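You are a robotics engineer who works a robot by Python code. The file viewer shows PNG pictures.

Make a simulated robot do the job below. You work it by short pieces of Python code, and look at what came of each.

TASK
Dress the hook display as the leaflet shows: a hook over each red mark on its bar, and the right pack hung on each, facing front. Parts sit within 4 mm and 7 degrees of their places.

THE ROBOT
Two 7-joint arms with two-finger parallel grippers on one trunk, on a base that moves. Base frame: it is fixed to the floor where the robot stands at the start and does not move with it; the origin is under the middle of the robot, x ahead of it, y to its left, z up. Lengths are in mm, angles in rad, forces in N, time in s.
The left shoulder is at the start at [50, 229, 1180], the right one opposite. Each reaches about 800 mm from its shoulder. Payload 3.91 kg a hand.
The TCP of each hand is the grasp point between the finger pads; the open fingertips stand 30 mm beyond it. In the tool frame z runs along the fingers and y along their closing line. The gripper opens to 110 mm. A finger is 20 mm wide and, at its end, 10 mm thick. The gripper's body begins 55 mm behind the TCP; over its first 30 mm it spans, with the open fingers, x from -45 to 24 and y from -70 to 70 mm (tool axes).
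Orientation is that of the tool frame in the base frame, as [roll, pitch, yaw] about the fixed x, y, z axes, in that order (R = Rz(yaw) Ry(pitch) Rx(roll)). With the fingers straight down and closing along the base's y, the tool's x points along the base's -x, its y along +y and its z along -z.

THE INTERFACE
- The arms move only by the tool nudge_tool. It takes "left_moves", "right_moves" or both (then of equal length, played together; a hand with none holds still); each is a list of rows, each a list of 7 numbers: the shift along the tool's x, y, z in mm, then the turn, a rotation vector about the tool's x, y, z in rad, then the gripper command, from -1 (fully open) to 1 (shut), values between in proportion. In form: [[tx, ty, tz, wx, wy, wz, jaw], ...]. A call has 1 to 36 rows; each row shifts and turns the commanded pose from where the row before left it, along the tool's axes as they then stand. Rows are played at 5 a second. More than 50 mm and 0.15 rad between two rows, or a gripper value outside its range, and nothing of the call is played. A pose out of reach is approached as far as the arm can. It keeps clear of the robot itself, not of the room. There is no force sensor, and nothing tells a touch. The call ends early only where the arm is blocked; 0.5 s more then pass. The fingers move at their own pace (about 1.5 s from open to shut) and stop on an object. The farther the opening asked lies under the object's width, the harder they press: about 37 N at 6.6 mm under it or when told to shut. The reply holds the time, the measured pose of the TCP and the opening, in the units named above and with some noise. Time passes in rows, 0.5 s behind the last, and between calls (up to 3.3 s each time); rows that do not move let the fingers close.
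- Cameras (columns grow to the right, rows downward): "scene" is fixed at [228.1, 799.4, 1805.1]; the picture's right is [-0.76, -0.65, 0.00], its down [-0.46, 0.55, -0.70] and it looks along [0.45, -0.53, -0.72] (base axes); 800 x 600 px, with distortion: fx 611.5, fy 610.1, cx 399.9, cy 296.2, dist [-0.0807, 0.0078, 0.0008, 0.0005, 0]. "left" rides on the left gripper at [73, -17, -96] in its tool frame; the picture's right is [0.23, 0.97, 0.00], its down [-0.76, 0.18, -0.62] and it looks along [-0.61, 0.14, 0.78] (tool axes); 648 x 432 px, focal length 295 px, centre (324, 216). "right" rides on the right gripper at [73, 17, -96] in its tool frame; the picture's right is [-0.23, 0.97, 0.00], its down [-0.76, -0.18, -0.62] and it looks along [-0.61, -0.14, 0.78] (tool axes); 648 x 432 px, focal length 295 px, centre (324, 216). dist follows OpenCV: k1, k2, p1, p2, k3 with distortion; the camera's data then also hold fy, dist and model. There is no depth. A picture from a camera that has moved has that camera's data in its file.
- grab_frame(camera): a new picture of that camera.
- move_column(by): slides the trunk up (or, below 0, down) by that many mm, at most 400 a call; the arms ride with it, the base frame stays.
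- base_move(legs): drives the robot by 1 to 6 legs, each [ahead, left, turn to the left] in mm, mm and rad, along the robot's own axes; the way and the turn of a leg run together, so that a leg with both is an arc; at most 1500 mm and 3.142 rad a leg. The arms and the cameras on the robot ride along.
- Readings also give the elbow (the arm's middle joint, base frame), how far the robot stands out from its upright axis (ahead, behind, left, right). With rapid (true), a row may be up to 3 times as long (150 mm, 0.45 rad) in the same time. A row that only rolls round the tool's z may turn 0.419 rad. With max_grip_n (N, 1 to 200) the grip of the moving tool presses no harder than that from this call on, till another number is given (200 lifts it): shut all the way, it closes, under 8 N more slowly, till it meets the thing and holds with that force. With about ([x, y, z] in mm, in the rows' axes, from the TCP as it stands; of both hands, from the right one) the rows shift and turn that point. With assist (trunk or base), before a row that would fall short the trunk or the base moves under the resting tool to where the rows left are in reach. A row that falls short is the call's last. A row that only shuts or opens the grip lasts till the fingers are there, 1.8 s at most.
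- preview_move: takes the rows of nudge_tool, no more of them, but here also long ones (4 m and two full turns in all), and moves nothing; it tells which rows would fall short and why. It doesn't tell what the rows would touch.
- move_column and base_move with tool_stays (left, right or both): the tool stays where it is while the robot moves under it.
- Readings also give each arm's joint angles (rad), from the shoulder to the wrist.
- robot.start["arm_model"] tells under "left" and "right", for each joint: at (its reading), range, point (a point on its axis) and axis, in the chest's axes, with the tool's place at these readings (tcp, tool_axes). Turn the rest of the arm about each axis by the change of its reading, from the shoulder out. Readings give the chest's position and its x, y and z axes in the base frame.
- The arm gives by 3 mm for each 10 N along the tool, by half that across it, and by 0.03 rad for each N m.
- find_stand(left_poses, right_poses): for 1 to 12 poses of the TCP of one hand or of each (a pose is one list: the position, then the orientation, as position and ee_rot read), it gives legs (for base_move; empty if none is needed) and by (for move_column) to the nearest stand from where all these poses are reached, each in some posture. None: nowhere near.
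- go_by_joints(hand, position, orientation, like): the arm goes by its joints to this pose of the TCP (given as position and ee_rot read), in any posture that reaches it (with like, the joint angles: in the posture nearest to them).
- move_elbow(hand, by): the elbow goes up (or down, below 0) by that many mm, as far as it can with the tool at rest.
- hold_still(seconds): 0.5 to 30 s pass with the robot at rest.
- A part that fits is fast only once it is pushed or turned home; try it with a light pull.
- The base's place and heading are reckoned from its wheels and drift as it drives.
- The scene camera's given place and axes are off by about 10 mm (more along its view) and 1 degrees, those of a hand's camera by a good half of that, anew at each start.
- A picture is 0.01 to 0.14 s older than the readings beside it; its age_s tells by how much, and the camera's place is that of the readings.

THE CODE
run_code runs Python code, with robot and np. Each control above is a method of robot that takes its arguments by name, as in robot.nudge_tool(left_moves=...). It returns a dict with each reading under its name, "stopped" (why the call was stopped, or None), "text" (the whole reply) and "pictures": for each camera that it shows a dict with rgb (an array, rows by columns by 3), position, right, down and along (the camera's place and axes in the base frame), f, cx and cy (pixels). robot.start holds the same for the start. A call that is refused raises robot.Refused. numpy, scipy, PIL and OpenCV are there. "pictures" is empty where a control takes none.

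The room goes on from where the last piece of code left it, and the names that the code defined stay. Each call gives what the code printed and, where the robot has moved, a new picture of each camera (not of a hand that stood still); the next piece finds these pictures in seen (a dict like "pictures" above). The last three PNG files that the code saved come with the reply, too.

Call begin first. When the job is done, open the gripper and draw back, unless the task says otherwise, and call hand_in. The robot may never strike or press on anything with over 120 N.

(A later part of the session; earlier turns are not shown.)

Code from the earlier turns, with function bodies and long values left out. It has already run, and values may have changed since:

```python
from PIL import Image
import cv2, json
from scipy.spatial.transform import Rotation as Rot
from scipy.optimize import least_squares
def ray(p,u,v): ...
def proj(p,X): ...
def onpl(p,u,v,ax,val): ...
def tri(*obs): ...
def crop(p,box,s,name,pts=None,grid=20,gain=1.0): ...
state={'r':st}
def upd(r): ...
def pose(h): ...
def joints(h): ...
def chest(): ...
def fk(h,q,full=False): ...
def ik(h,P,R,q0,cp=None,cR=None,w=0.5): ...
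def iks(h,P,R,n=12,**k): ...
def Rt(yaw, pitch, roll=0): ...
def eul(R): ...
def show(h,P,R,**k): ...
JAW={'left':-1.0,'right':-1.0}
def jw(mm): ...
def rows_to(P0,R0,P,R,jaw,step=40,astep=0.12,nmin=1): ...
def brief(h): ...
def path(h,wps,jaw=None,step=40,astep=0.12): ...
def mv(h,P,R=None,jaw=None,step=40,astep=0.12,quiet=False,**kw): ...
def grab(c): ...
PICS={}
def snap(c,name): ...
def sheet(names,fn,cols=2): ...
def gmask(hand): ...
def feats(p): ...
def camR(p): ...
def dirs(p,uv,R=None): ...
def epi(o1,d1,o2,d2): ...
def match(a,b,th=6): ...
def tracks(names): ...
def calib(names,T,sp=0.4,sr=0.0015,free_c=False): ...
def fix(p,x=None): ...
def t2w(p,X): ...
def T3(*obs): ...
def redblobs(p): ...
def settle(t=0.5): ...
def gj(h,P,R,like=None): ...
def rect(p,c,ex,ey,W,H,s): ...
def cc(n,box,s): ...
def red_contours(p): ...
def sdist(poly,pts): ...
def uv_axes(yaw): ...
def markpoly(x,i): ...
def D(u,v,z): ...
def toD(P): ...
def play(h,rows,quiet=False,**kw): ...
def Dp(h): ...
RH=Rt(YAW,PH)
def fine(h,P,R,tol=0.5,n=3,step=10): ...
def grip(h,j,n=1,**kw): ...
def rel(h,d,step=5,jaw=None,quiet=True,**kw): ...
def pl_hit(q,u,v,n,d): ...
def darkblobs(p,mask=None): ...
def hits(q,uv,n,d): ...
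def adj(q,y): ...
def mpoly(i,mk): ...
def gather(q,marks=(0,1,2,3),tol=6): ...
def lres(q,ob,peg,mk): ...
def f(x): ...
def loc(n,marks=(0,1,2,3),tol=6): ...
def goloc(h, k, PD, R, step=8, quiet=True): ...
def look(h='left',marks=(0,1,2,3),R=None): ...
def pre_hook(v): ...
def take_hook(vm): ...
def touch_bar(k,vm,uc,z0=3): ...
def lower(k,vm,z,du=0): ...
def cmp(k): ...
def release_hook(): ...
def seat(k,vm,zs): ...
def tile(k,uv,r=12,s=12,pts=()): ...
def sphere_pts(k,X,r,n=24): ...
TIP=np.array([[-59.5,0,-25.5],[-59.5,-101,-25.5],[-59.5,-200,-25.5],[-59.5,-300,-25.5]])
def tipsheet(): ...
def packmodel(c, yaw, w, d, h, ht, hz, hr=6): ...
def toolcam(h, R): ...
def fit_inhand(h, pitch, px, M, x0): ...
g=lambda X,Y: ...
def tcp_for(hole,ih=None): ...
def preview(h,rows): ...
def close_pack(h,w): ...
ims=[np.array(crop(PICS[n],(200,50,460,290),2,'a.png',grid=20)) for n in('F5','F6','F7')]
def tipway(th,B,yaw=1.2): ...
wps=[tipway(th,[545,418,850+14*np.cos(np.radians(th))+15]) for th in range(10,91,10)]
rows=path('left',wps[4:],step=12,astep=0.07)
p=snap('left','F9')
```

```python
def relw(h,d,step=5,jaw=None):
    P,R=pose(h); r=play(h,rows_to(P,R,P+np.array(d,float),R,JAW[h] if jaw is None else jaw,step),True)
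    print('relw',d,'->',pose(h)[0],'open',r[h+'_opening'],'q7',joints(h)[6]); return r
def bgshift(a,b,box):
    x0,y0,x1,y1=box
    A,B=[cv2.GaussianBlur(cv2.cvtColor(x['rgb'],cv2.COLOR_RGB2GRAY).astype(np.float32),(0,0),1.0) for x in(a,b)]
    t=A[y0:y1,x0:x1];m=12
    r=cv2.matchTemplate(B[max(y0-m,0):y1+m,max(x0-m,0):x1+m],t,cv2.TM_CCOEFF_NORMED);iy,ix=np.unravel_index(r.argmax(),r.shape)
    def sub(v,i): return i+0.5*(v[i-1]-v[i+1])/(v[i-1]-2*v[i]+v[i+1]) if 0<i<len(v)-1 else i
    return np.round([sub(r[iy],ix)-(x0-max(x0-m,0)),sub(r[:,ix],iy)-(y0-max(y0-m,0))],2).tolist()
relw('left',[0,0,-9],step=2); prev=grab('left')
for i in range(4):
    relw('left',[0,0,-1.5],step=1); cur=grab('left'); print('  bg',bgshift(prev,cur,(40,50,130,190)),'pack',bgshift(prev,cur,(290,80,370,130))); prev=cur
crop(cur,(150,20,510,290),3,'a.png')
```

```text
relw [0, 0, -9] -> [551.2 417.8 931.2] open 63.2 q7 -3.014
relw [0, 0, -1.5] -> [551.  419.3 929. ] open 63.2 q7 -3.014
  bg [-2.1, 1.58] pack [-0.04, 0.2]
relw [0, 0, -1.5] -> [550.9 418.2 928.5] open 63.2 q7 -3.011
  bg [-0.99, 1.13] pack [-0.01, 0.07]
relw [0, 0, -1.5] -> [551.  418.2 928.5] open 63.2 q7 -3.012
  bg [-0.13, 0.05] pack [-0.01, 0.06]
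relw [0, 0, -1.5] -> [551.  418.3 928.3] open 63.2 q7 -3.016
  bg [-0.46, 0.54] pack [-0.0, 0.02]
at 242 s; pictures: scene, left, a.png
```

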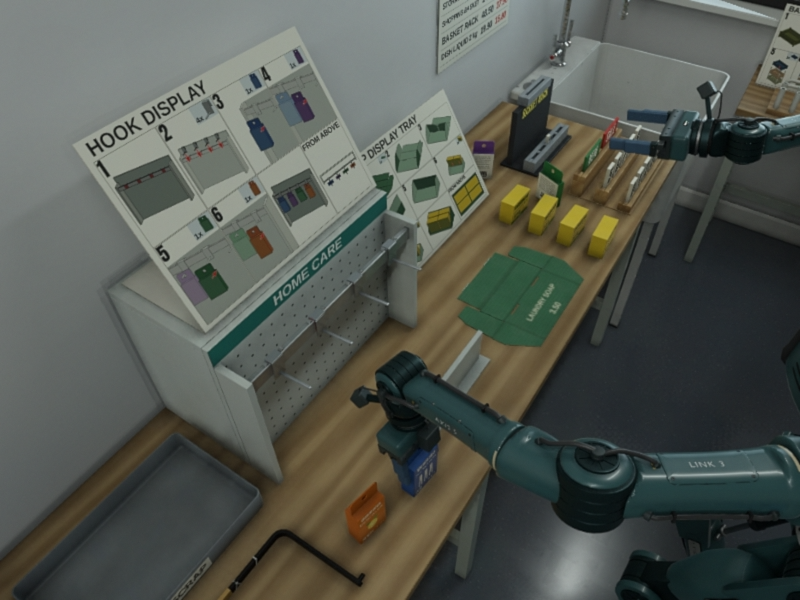

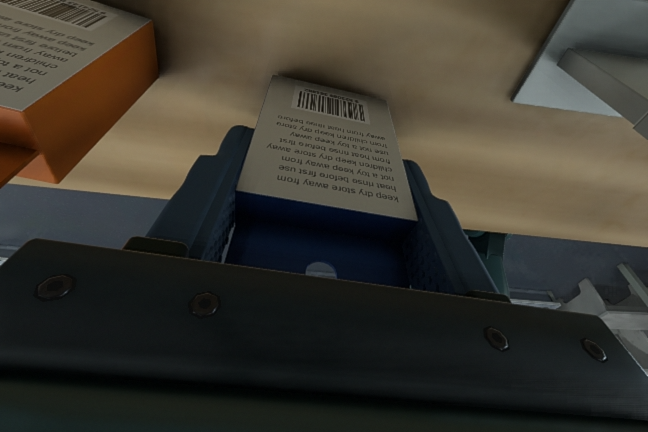

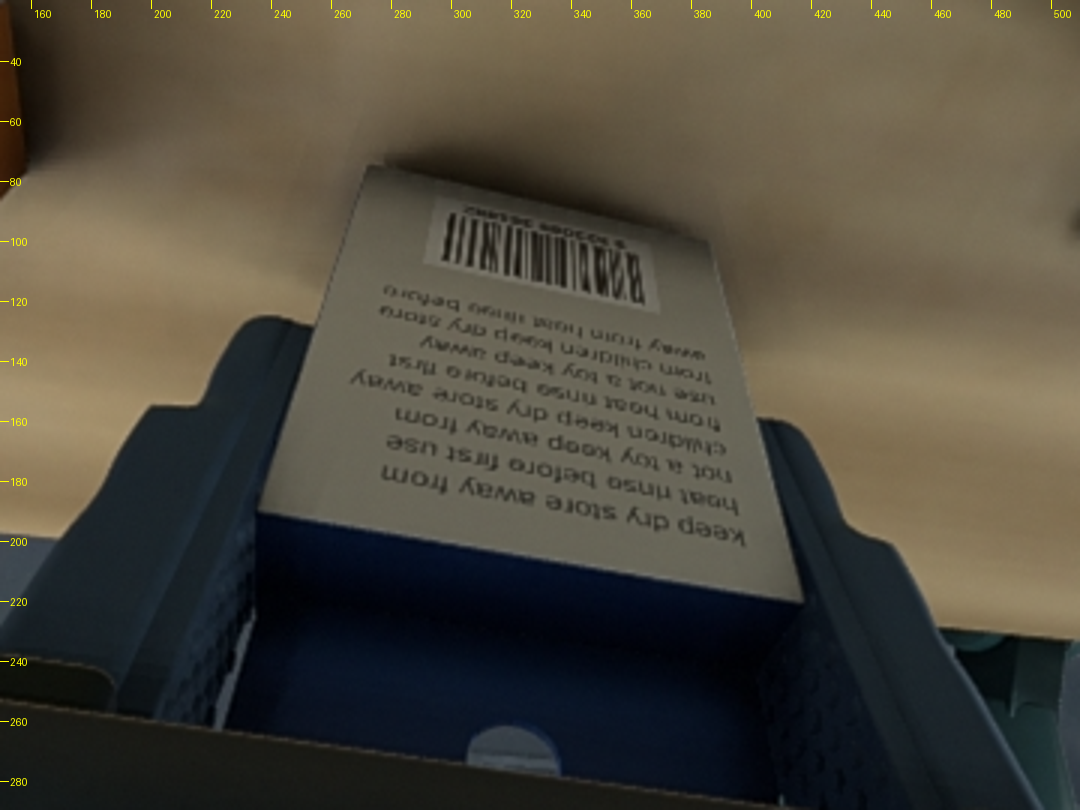

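```python
relw('left',[0,0,3],step=1.5)
play('left',[[0,0,0,0,0,0,jw(w)] for w in (58,62,66,70,76,84,90,90)])
relw('left',[0,0,40],step=8); relw('left',[-10,0,55],step=12)
rows=path('left',[([500,418,1040],Rt(1,60)),([470,418,1010],Rt(1,30)),([480,418,955],Rt(1,22))],step=15,astep=0.1);preview('left',rows)
```

```text
relw [0, 0, 3] -> [551.  418.  928.5] open 63.2 q7 -3.012
t 245.6 left P [551.  418.  928.5] z [-0.146, -0.006, -0.989] y [0.022, -1.0, 0.003] open 89.9 q [1.59, 0.78, -1.87, 0.91, 1.78, -1.5, -3.01] elb [285.4, 431.8, 1173.9] chest [0.8, -1.5, 1177.6]
relw [0, 0, 40] -> [550.1 418.3 967.6] open 89.9 q7 -2.997
relw [-10, 0, 55] -> [ 539.8  419.4 1022.3] open 89.9 q7 -2.96
every row is in reach
at 249 s; pictures: scene, left
```

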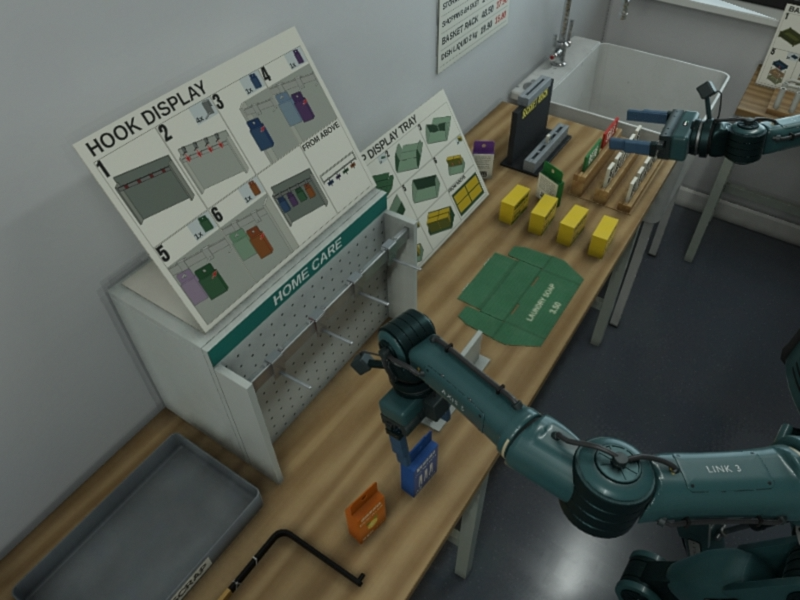

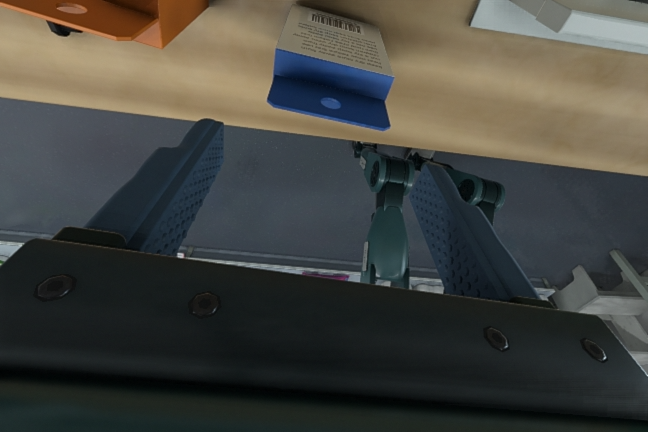

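```python
play('left',rows); settle(); p=snap('left','PB5')
BL=dict(c=[546,418,850.3],yaw=1.3,w=65.2,d=28,h=89,ht=121,hz=107.3,hr=5.6)
crop(p,(180,0,480,260),4.5,'a.png',pts=proj(fix(p),packmodel(**BL)))
```

```text
t 252.3 left P [479.5 416.7 954.7] z [0.929, 0.018, -0.371] y [0.018, -1.0, -0.002] open 89.9 q [1.52, 1.56, -2.07, 2.05, -0.33, -0.54, -1.27] elb [70.0, 537.3, 1168.9] chest [0.4, 0.4, 1179.2]
at 253 s; pictures: scene, left, a.png
```

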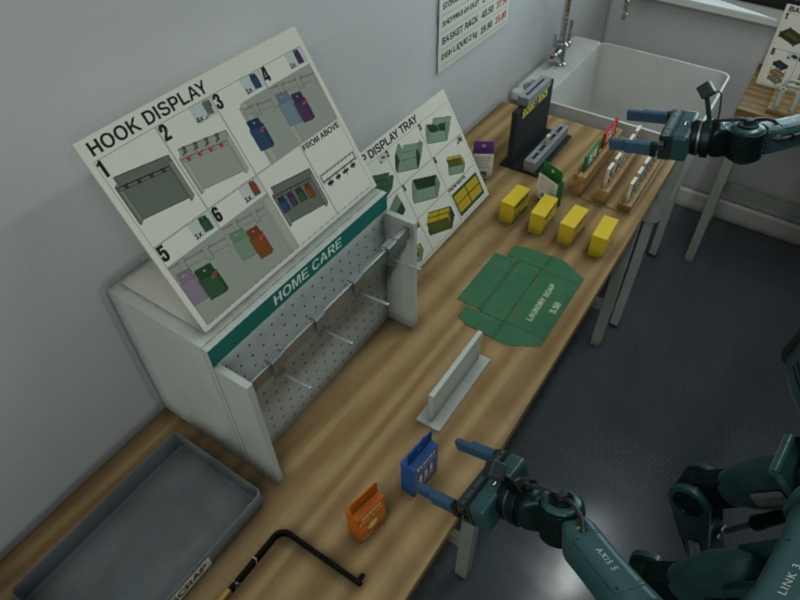

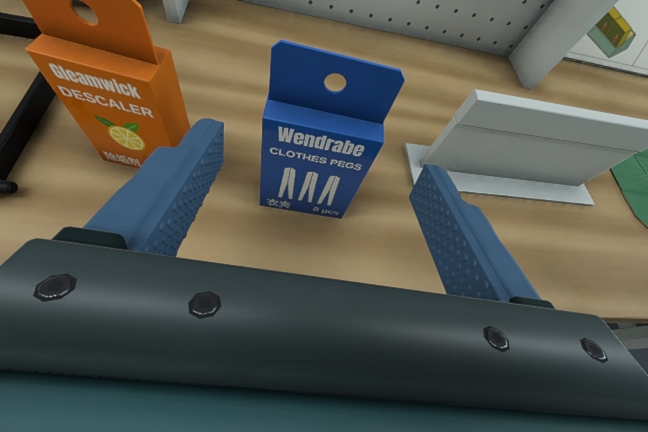

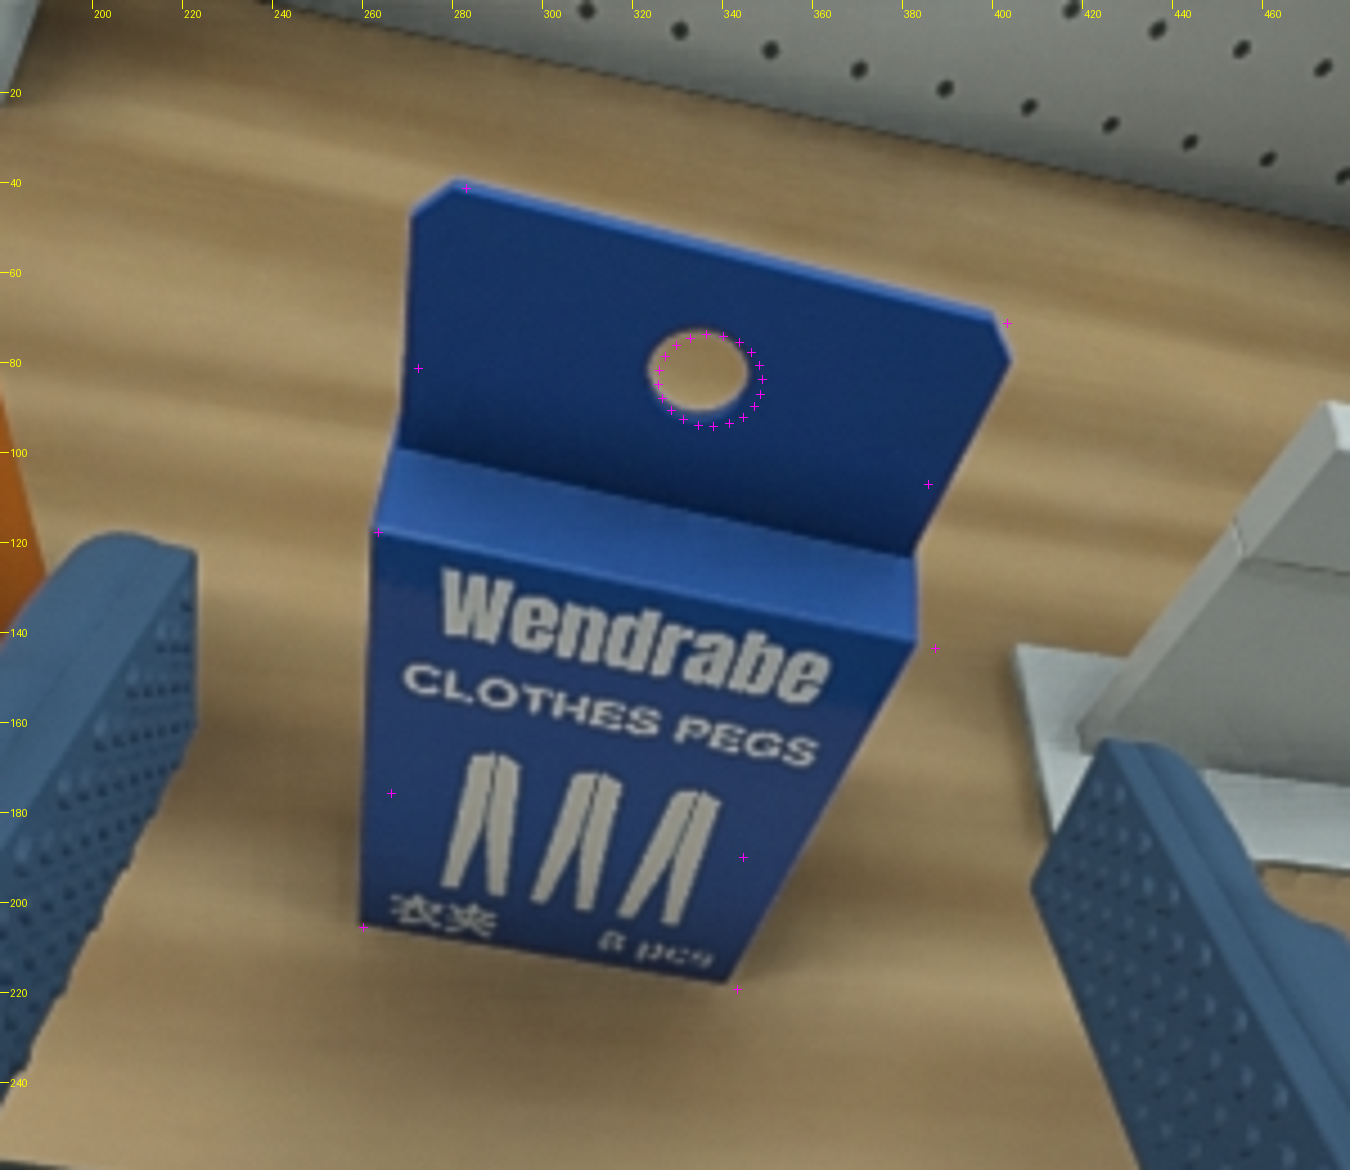

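```python
RB=Rt(1.3,22)
mv('left',[515,418.4,926],RB,step=10,quiet=True)
mv('left',[540,418.8,919],RB,step=6)
close_pack('left',65); snap('left','PB6')
relw('left',[0,0,10],step=3)
relw('left',[75,5,5],step=10); snap('left','PB7')
ims=[np.array(crop(PICS[n],(200,10,510,280),2.5,'a.png',grid=20)) for n in('PB6','PB7')]
Image.fromarray(np.hstack(ims)).save('a.png')
```

```text
t 255.6 left P [541.2 418.3 920.1] z [0.925, 0.027, -0.38] y [0.03, -1.0, 0.003] open 89.9 q [1.46, 1.31, -2.08, 1.79, -0.43, -0.54, -1.05] elb [145.3, 524.8, 1164.1] chest [0.1, -0.5, 1183.3]
t 257.9 left P [541.1 418.3 920.3] z [0.926, 0.021, -0.378] y [0.024, -1.0, 0.003] open 61.9 q [1.46, 1.32, -2.08, 1.79, -0.43, -0.54, -1.05] elb [145.3, 524.8, 1164.1] chest [0.0, -0.5, 1183.3]
relw [0, 0, 10] -> [540.7 418.6 929.4] open 61.9 q7 -1.103
relw [75, 5, 5] -> [616.1 424.7 934.5] open 61.9 q7 -1.093
at 261 s; pictures: scene, left, a.png
```

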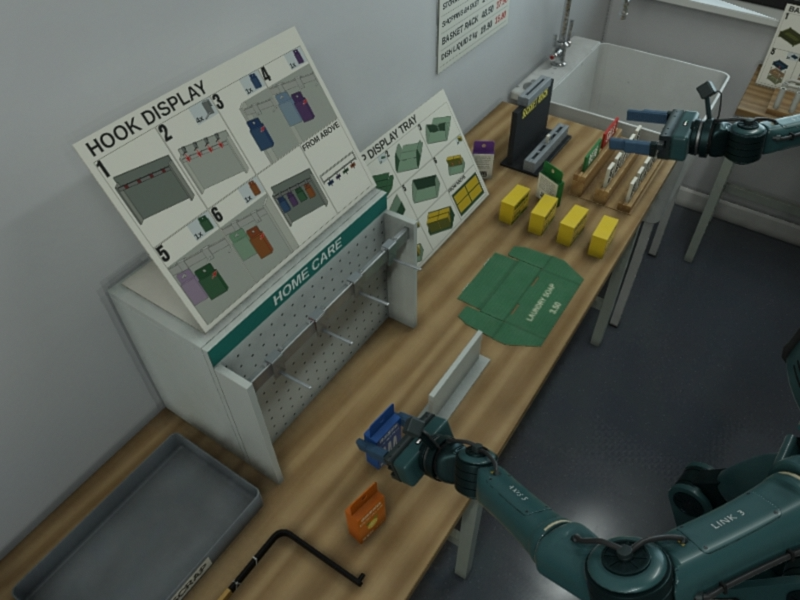

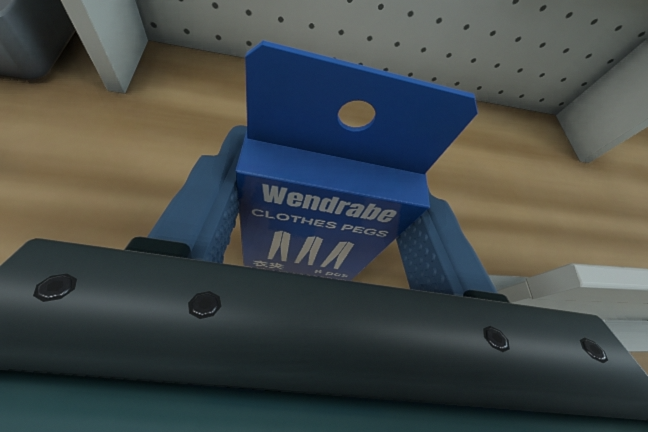

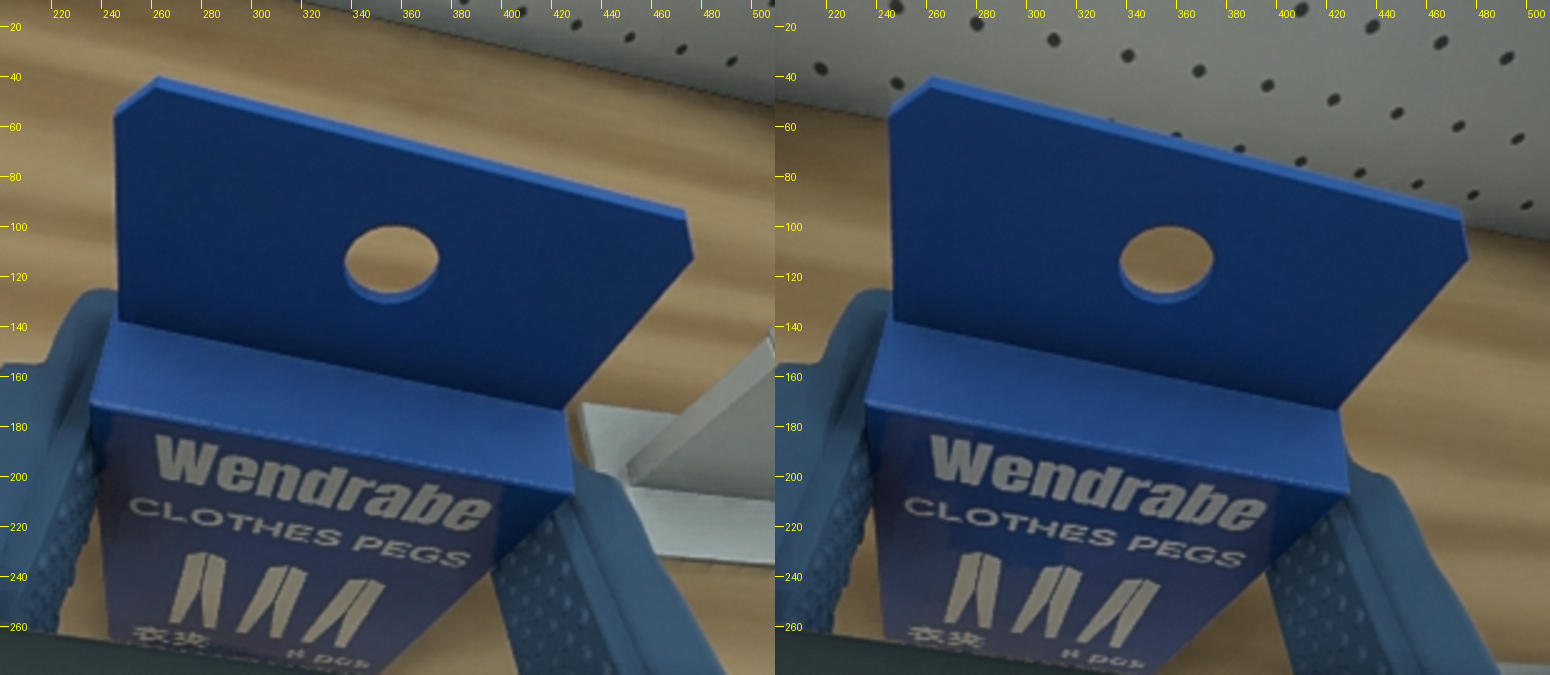

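```python
g=lambda X,Y:cc('',(160,0),4)(X,Y)[1:]
BL.update(w=65.0)
x=fit_inhand('left',22,[g(296,652),g(1097,800),g(331,1047),g(781,1104),g(790,434),g(341,526),g(1078,671)],BL,[8,0,38])
def tabshape(h,pitch,x,px):
    q=toolcam(h,Rt(0,pitch));R=Rot.from_rotvec(x[3:6]).as_matrix();n=R[:,0]
    X=hits(q,np.array(px,float),n,x[:3]@n-0.8);return (X-x[:3])@R
TB=tabshape('left',22,x,[g(329,196),g(399,146),g(1269,362),g(1285,425),g(790,434),g(790,371),g(712,430),g(867,425)]);print(TB)
def fit_tab(h,pitch,px,TB,x0):
    q=toolcam(h,Rt(0,pitch));P=np.array(px)
    f=lambda x:np.r_[(proj(q,TB@Rot.from_rotvec(x[3:6]).as_matrix().T+x[:3])-P).ravel()/.5,x[3:6]/0.01]
    s=least_squares(f,np.r_[x0,0,0,0]);print('hole rel tcp',np.round(s.x[:3],2).tolist(),'rot',1000*s.x[3:6],'res',s.fun[:-3]*.5);return s.x
crop(PICS['PB7'],(225,25,495,145),5.5,'a.png')
```

```text
hole rel tcp [8.65, -0.0, 37.95] rot [0.8 3.1 7.2] d,h,hz,inset [28.  88.7 18.1  0.6] res [ 0.1  0.2  0.4 -0.2  0.4 -0.4 -0.2  0.4  0.2  0.1 -0.4 -0.3 -0.5  0.2]
[[ -0.8  31.9   9.6]
 [ -0.8  27.8  13.6]
 [ -0.8 -27.8  13.6]
 [ -0.8 -31.9   9.6]
 [ -0.8   0.1   0. ]
 [ -0.8   1.6   5. ]
 [ -0.8   5.5  -1.1]
 [ -0.8  -4.9   2.2]]
at 261 s; pictures: a.png
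```

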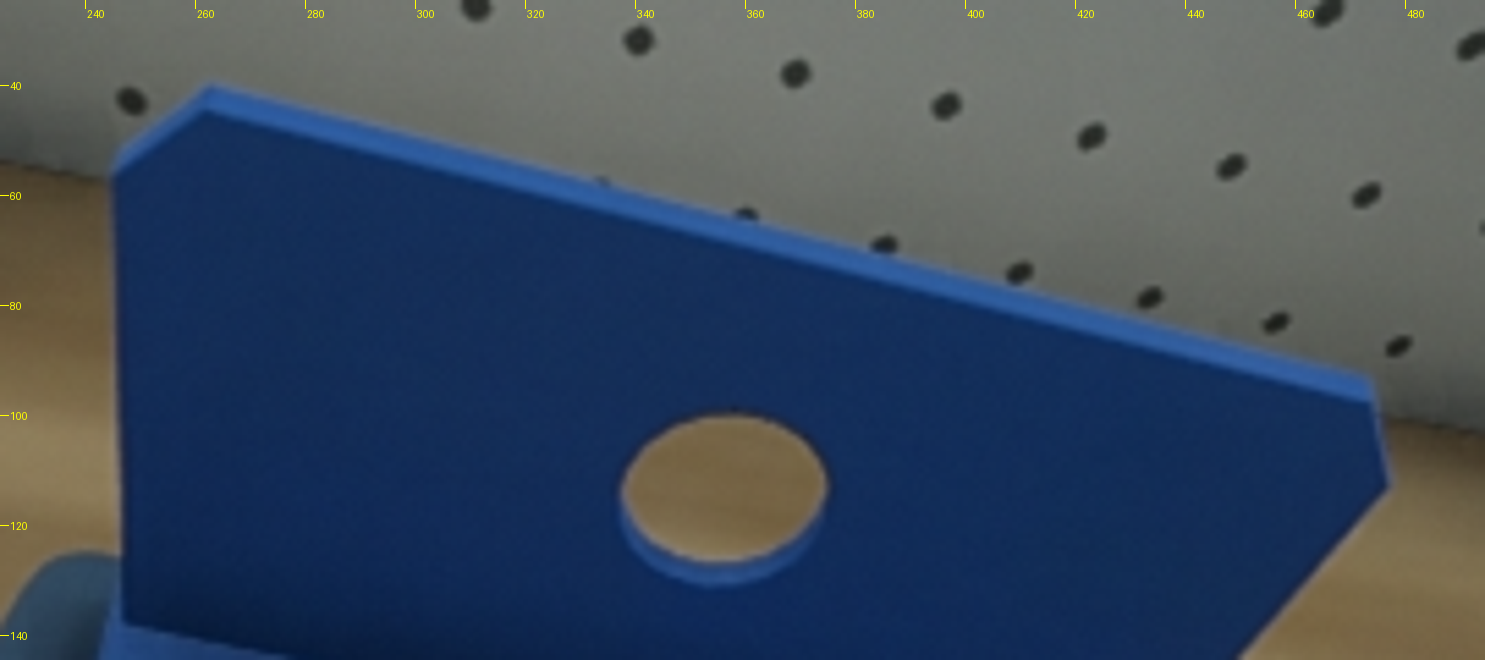

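```python
g=lambda X,Y:cc('',(225,25),5.5)(X,Y)[1:]
TBb=TB[:5].copy()
IH=fit_tab('left',22,[g(111,176),g(204,110),g(1373,403),g(1391,487),g(724,500)],TBb,[8,0,37])
play('left',path('left',[([618,430,1015],RB),(D(*tcp_for([-107,0,-26.8])),RH)],step=12))
k=look(R=RH)
```

```text
hole rel tcp [8.38, -0.55, 35.91] rot [ 3.5 10.3  0.4] res [-0.3  0.1 -0.   0.3 -0.4  0.3  0.3  0.2  0.5 -0.9]
t 264.3 left P [ 625.5  501.4 1057.4] z [0.922, 0.113, -0.371] y [0.123, -0.992, 0.004] open 61.9 q [1.9, 1.24, -2.19, 1.49, 0.47, -0.31, -1.8] elb [164.2, 517.5, 1211.7] chest [0.0, -0.5, 1183.6]
loc holes 71 marks 0 med 0.12 corr [ 0.3  1.4 -0.9 -1.4 -2.4 -0.7] tcp [-117.46, 1.16, -62.86]
   rot err mrad [-0.7  6.7 -6.1] reading [-116.8    0.5  -61.5]
at 264 s; pictures: scene, left
```

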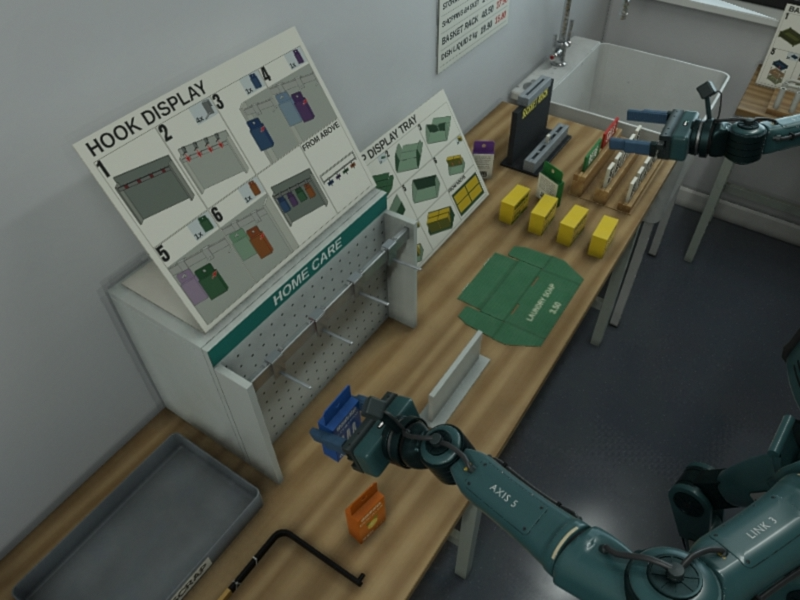

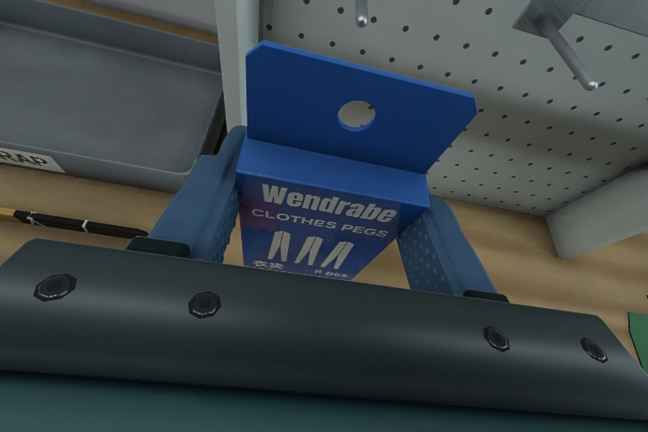

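```python
IH[:3]=[7.8,-0.5,36.4]
def holeat(k,pitch=22): return toD(k['tcp']+k['R']@Rt(0,pitch).T@IH[:3])
def lookh(h='left'):
    k=look(h,marks=(),R=RH); print('   HOLE',np.round(holeat(k),2).tolist()); return k
def gohole(k,H,step=5,h='left'): goloc(h,k,tcp_for(H),RH,step=step); return lookh(h)
def relhole(k,H,step=2,h='left'):
    rel(h,np.round(np.array(H)-holeat(k),2).tolist(),step=step); return lookh(h)
k=gohole(k,[-76,0,-26.8],step=8)
k=relhole(k,[-66,0,-26.8],step=3)
def showtip(k,i,fn='a.png'): crop(k,(280,20,440,160),7,fn,pts=sphere_pts(k,D(*TIP[i]),2.3,12))
showtip(k,0)
```

```text
loc holes 68 marks 0 med 0.10 corr [-0.7  1.9 -0.6 -1.7 -0.8 -1.4] tcp [-83.53, -0.54, -63.95]
   rot err mrad [2.2 1.7 0.8] reading [-83.1  -1.6 -64.1]
   HOLE [-75.79, -1.08, -27.53]
rel [9.79, 1.08, 0.73] -> [-73.    1.3 -64.1] open 61.9
loc holes 68 marks 0 med 0.12 corr [-0.4  0.6  0.2 -0.7 -1.8 -1.7] tcp [-74.2, 1.69, -63.81]
   rot err mrad [2.6 2.  0.6] reading [-73.    1.3 -64.1]
   HOLE [-66.47, 1.15, -27.39]
at 267 s; pictures: scene, left, a.png
```

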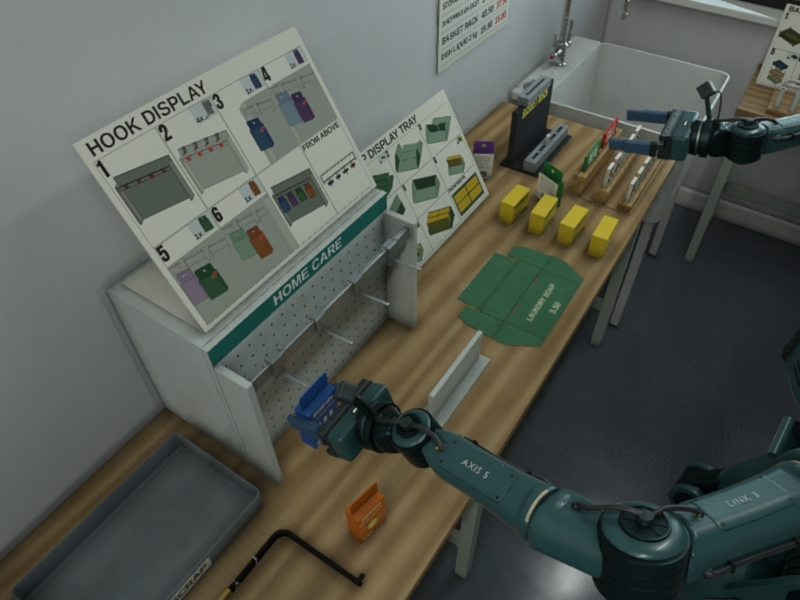

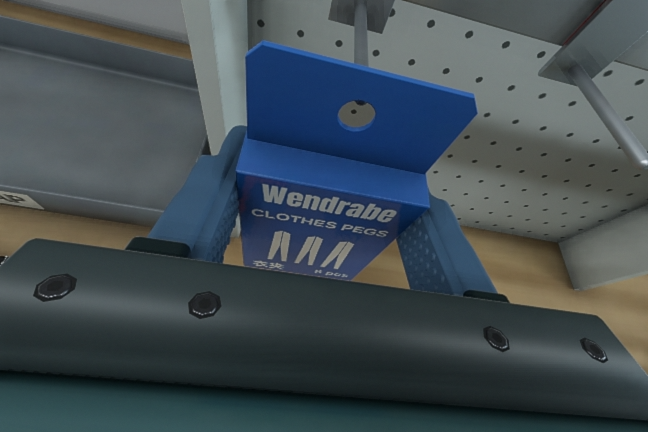

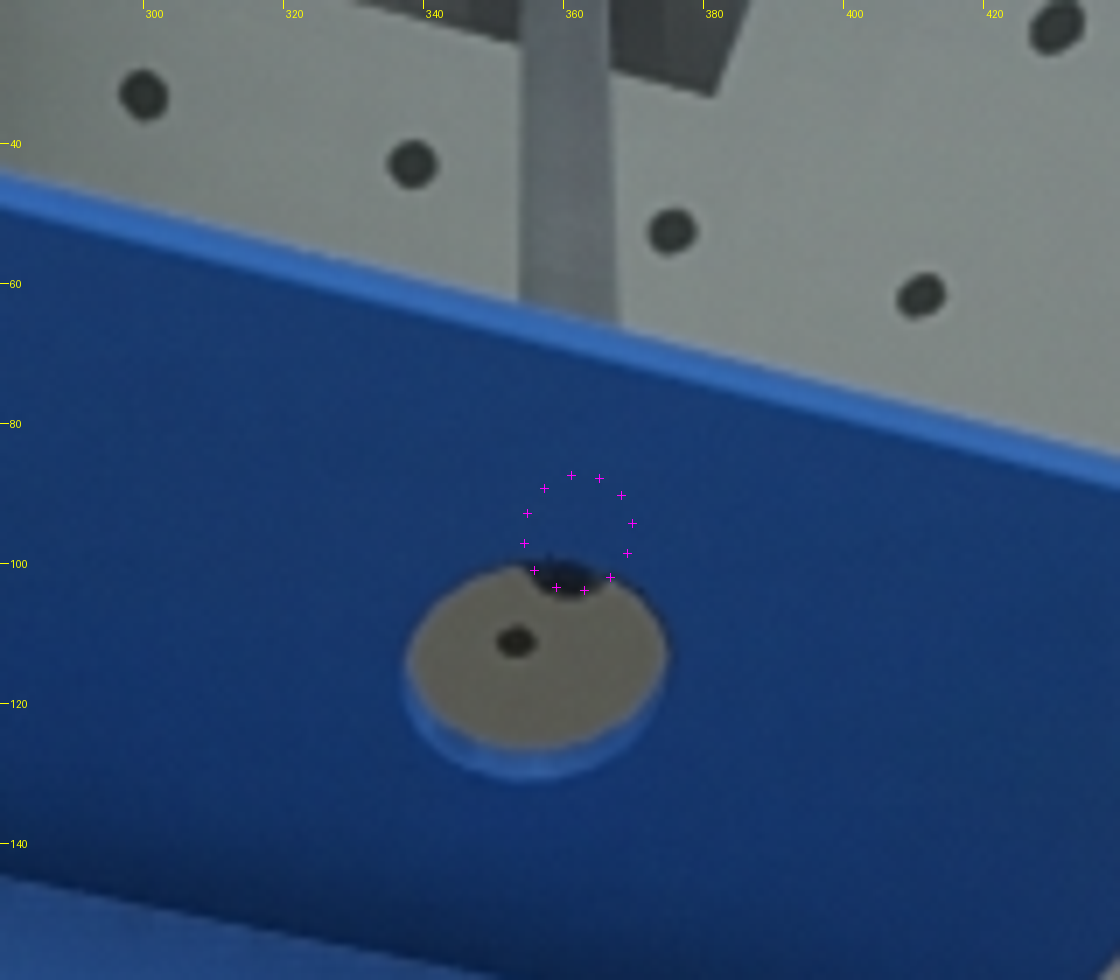

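```python
k=relhole(k,[-56,0.3,-27.0],step=1.5)
showtip(k,0)
```

```text
rel [10.47, -0.85, 0.39] -> [-63.5   0.7 -61.9] open 61.9
loc holes 60 marks 0 med 0.15 corr [-0.6  1.1  0.1 -1.  -1.  -1.7] tcp [-63.46, 0.93, -62.86]
   rot err mrad [2.8 1.9 0.6] reading [-63.5   0.7 -61.9]
   HOLE [-55.73, 0.39, -26.45]
at 269 s; pictures: scene, left, a.png
```

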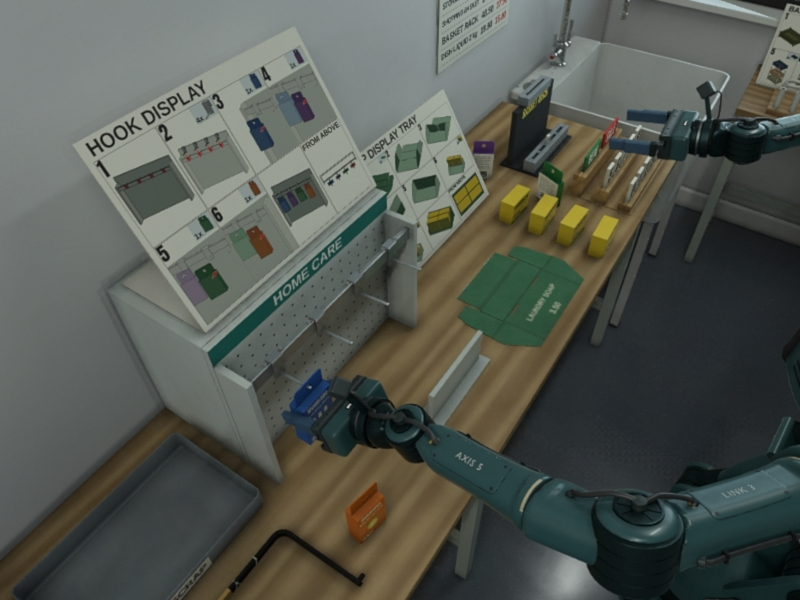

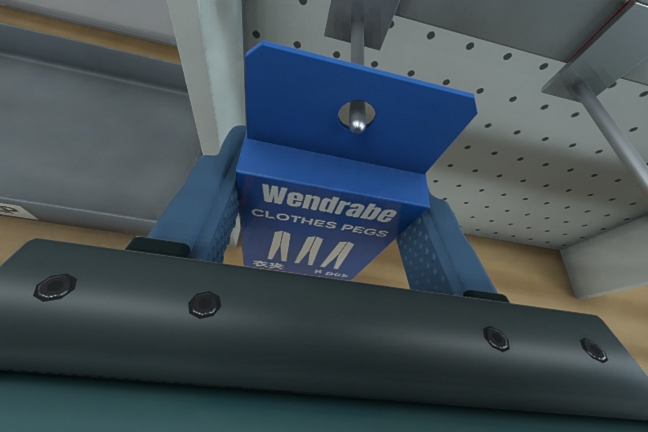

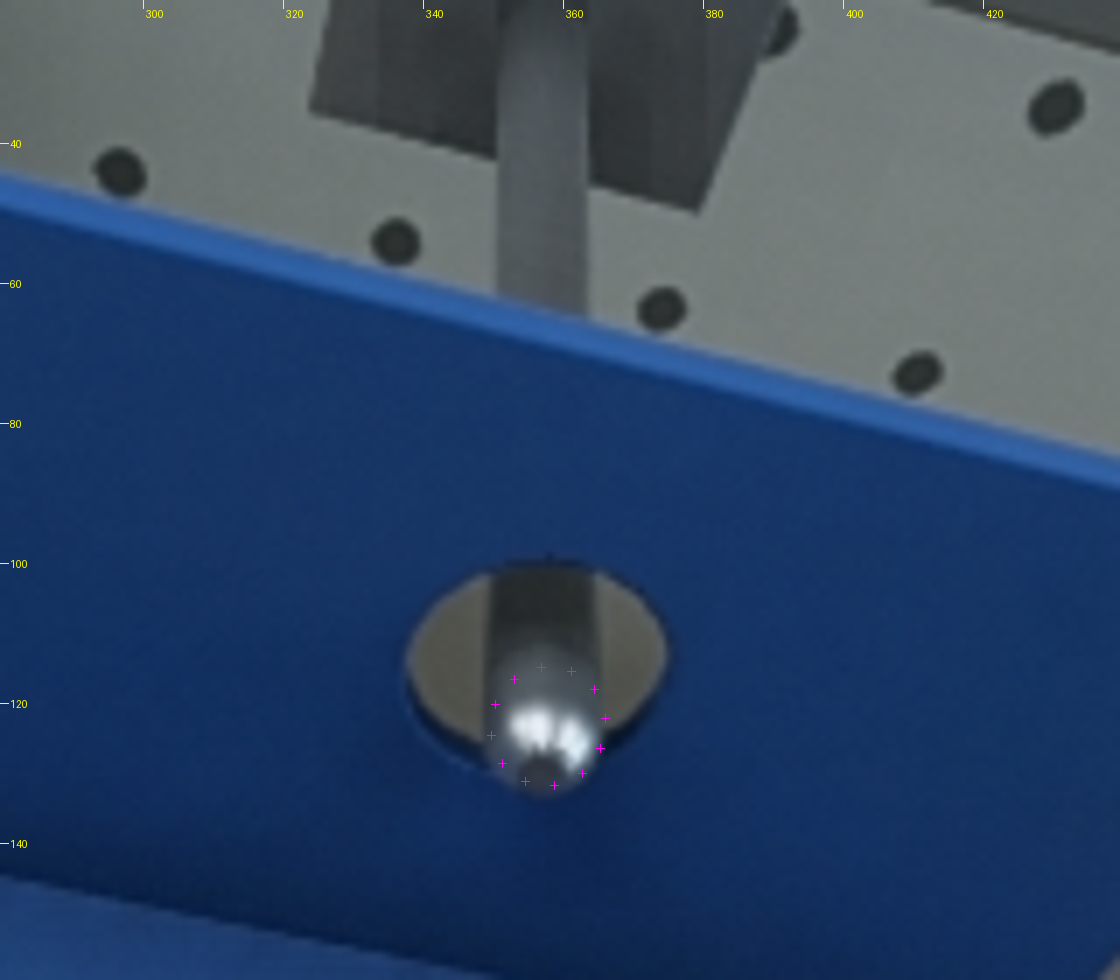

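```python
k=relhole(k,[-32,0.2,-28.2],step=3)
k=relhole(k,[-32,0.2,-30.8],step=1)
showtip(k,0)
```

```text
rel [23.73, -0.19, -1.75] -> [-39.7  -0.2 -65.7] open 61.9
loc holes 58 marks 0 med 0.26 corr [ 0.3  1.4  1.  -0.7 -0.9 -1.4] tcp [-39.73, -0.3, -64.17]
   rot err mrad [2.4 0.4 0.9] reading [-39.7  -0.2 -65.7]
   HOLE [-31.95, -0.85, -27.77]
rel [-0.05, 1.05, -3.03] -> [-39.3   2.4 -66.5] open 61.9
loc holes 59 marks 0 med 0.25 corr [-0.5  1.6 -0.3 -0.  -0.4 -1.1] tcp [-39.73, 1.9, -67.12]
   rot err mrad [2.7 1.8 0.8] reading [-39.3   2.4 -66.5]
   HOLE [-31.99, 1.35, -30.7]
at 272 s; pictures: scene, left, a.png
```

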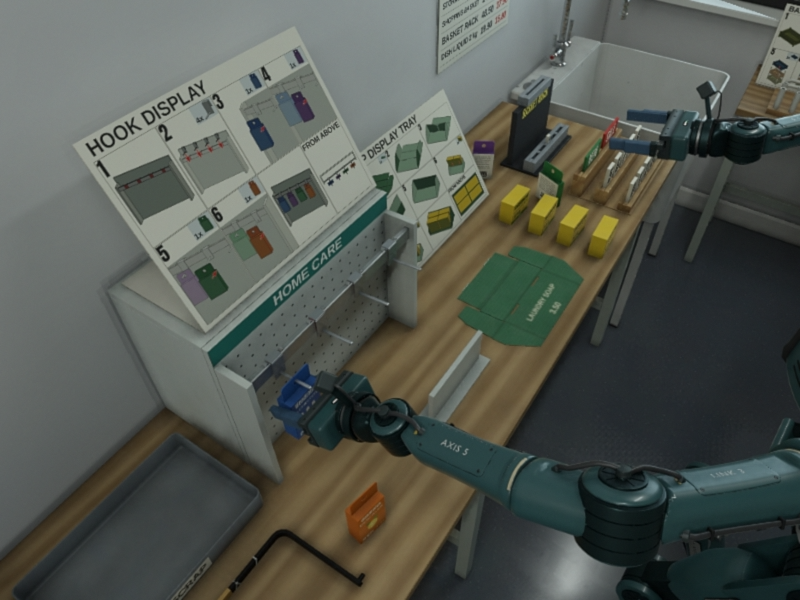

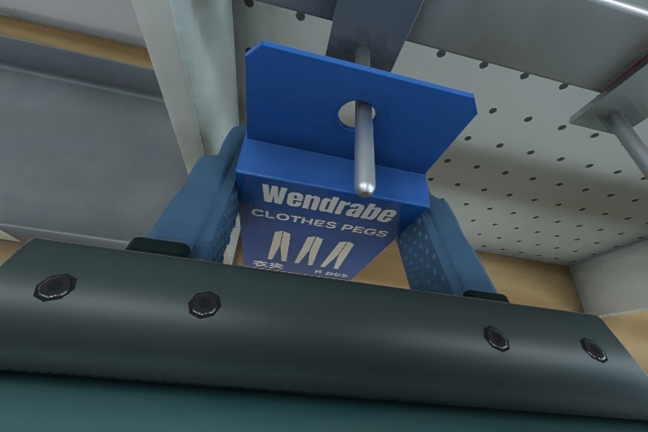

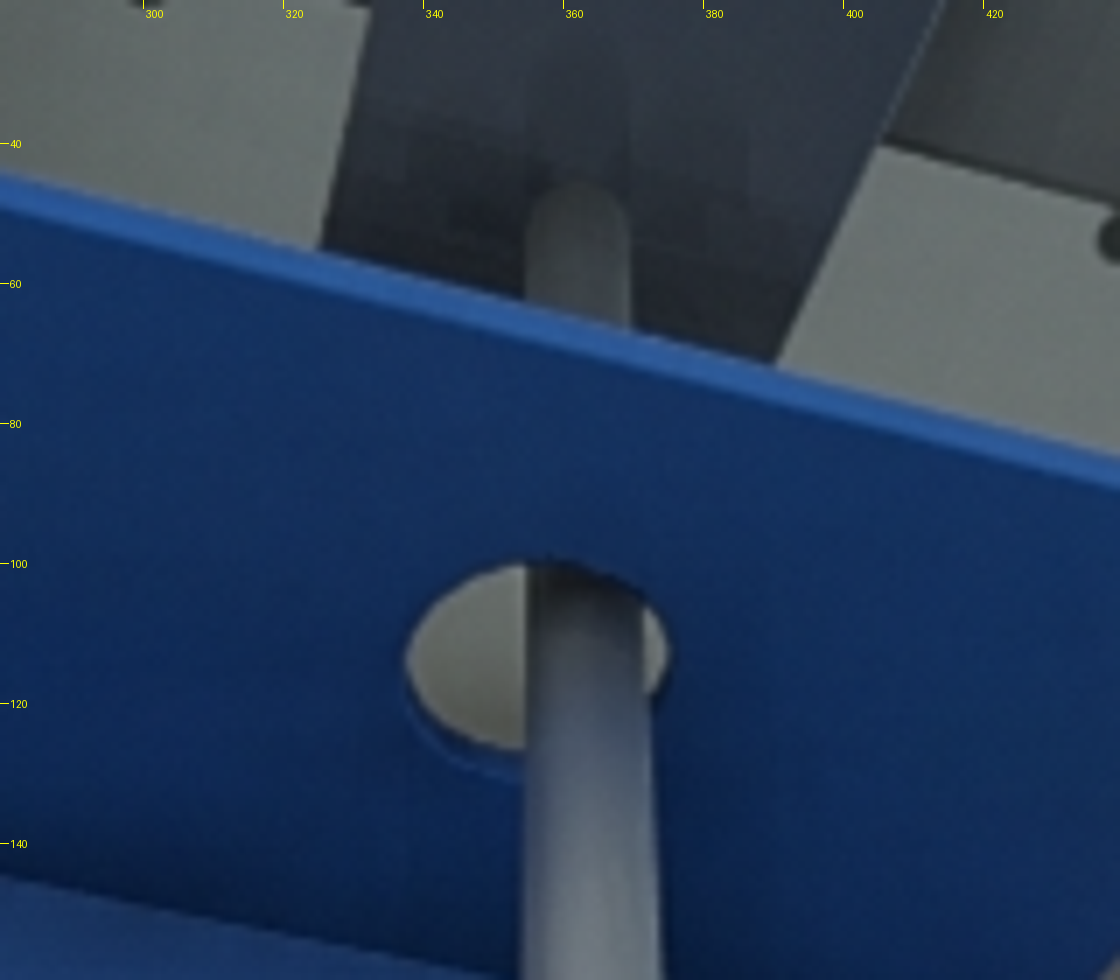

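```python
rel('left',[0,-0.5,-0.3],step=1); k=lookh()
def open_pack(h,w,extra=14):
    ws=[w-6,w-4,w-2,w-1,w,w+1,w+2,w+4,w+7,w+10,w+extra,w+extra]
    play(h,[[0,0,0,0,0,0,jw(x)] for x in ws],quiet=True)
showtip(k,0,'b.png')
if abs(holeat(k)[1]-0.1)<1.3:
    open_pack('left',65); settle(1.5); k=lookh(); showtip(k,0)
```

```text
rel [0, -0.5, -0.3] -> [-39.9   1.6 -69.4] open 61.9
loc holes 60 marks 0 med 0.16 corr [ 0.3  0.8 -0.9 -1.  -0.7  0.5] tcp [-40.11, 1.44, -68.72]
   rot err mrad [ 3.4  1.4 -0.2] reading [-39.9   1.6 -69.4]
   HOLE [-32.36, 0.92, -32.31]
loc holes 56 marks 0 med 0.24 corr [ 0.4  1.2  0.2 -0.1 -0.2 -1.8] tcp [-39.73, 1.12, -67.83]
   rot err mrad [ 4.3 -1.6  5.2] reading [-39.6   1.1 -69.1]
   HOLE [-31.87, 0.4, -31.45]
at 277 s; pictures: scene, left, b.png, a.png
```

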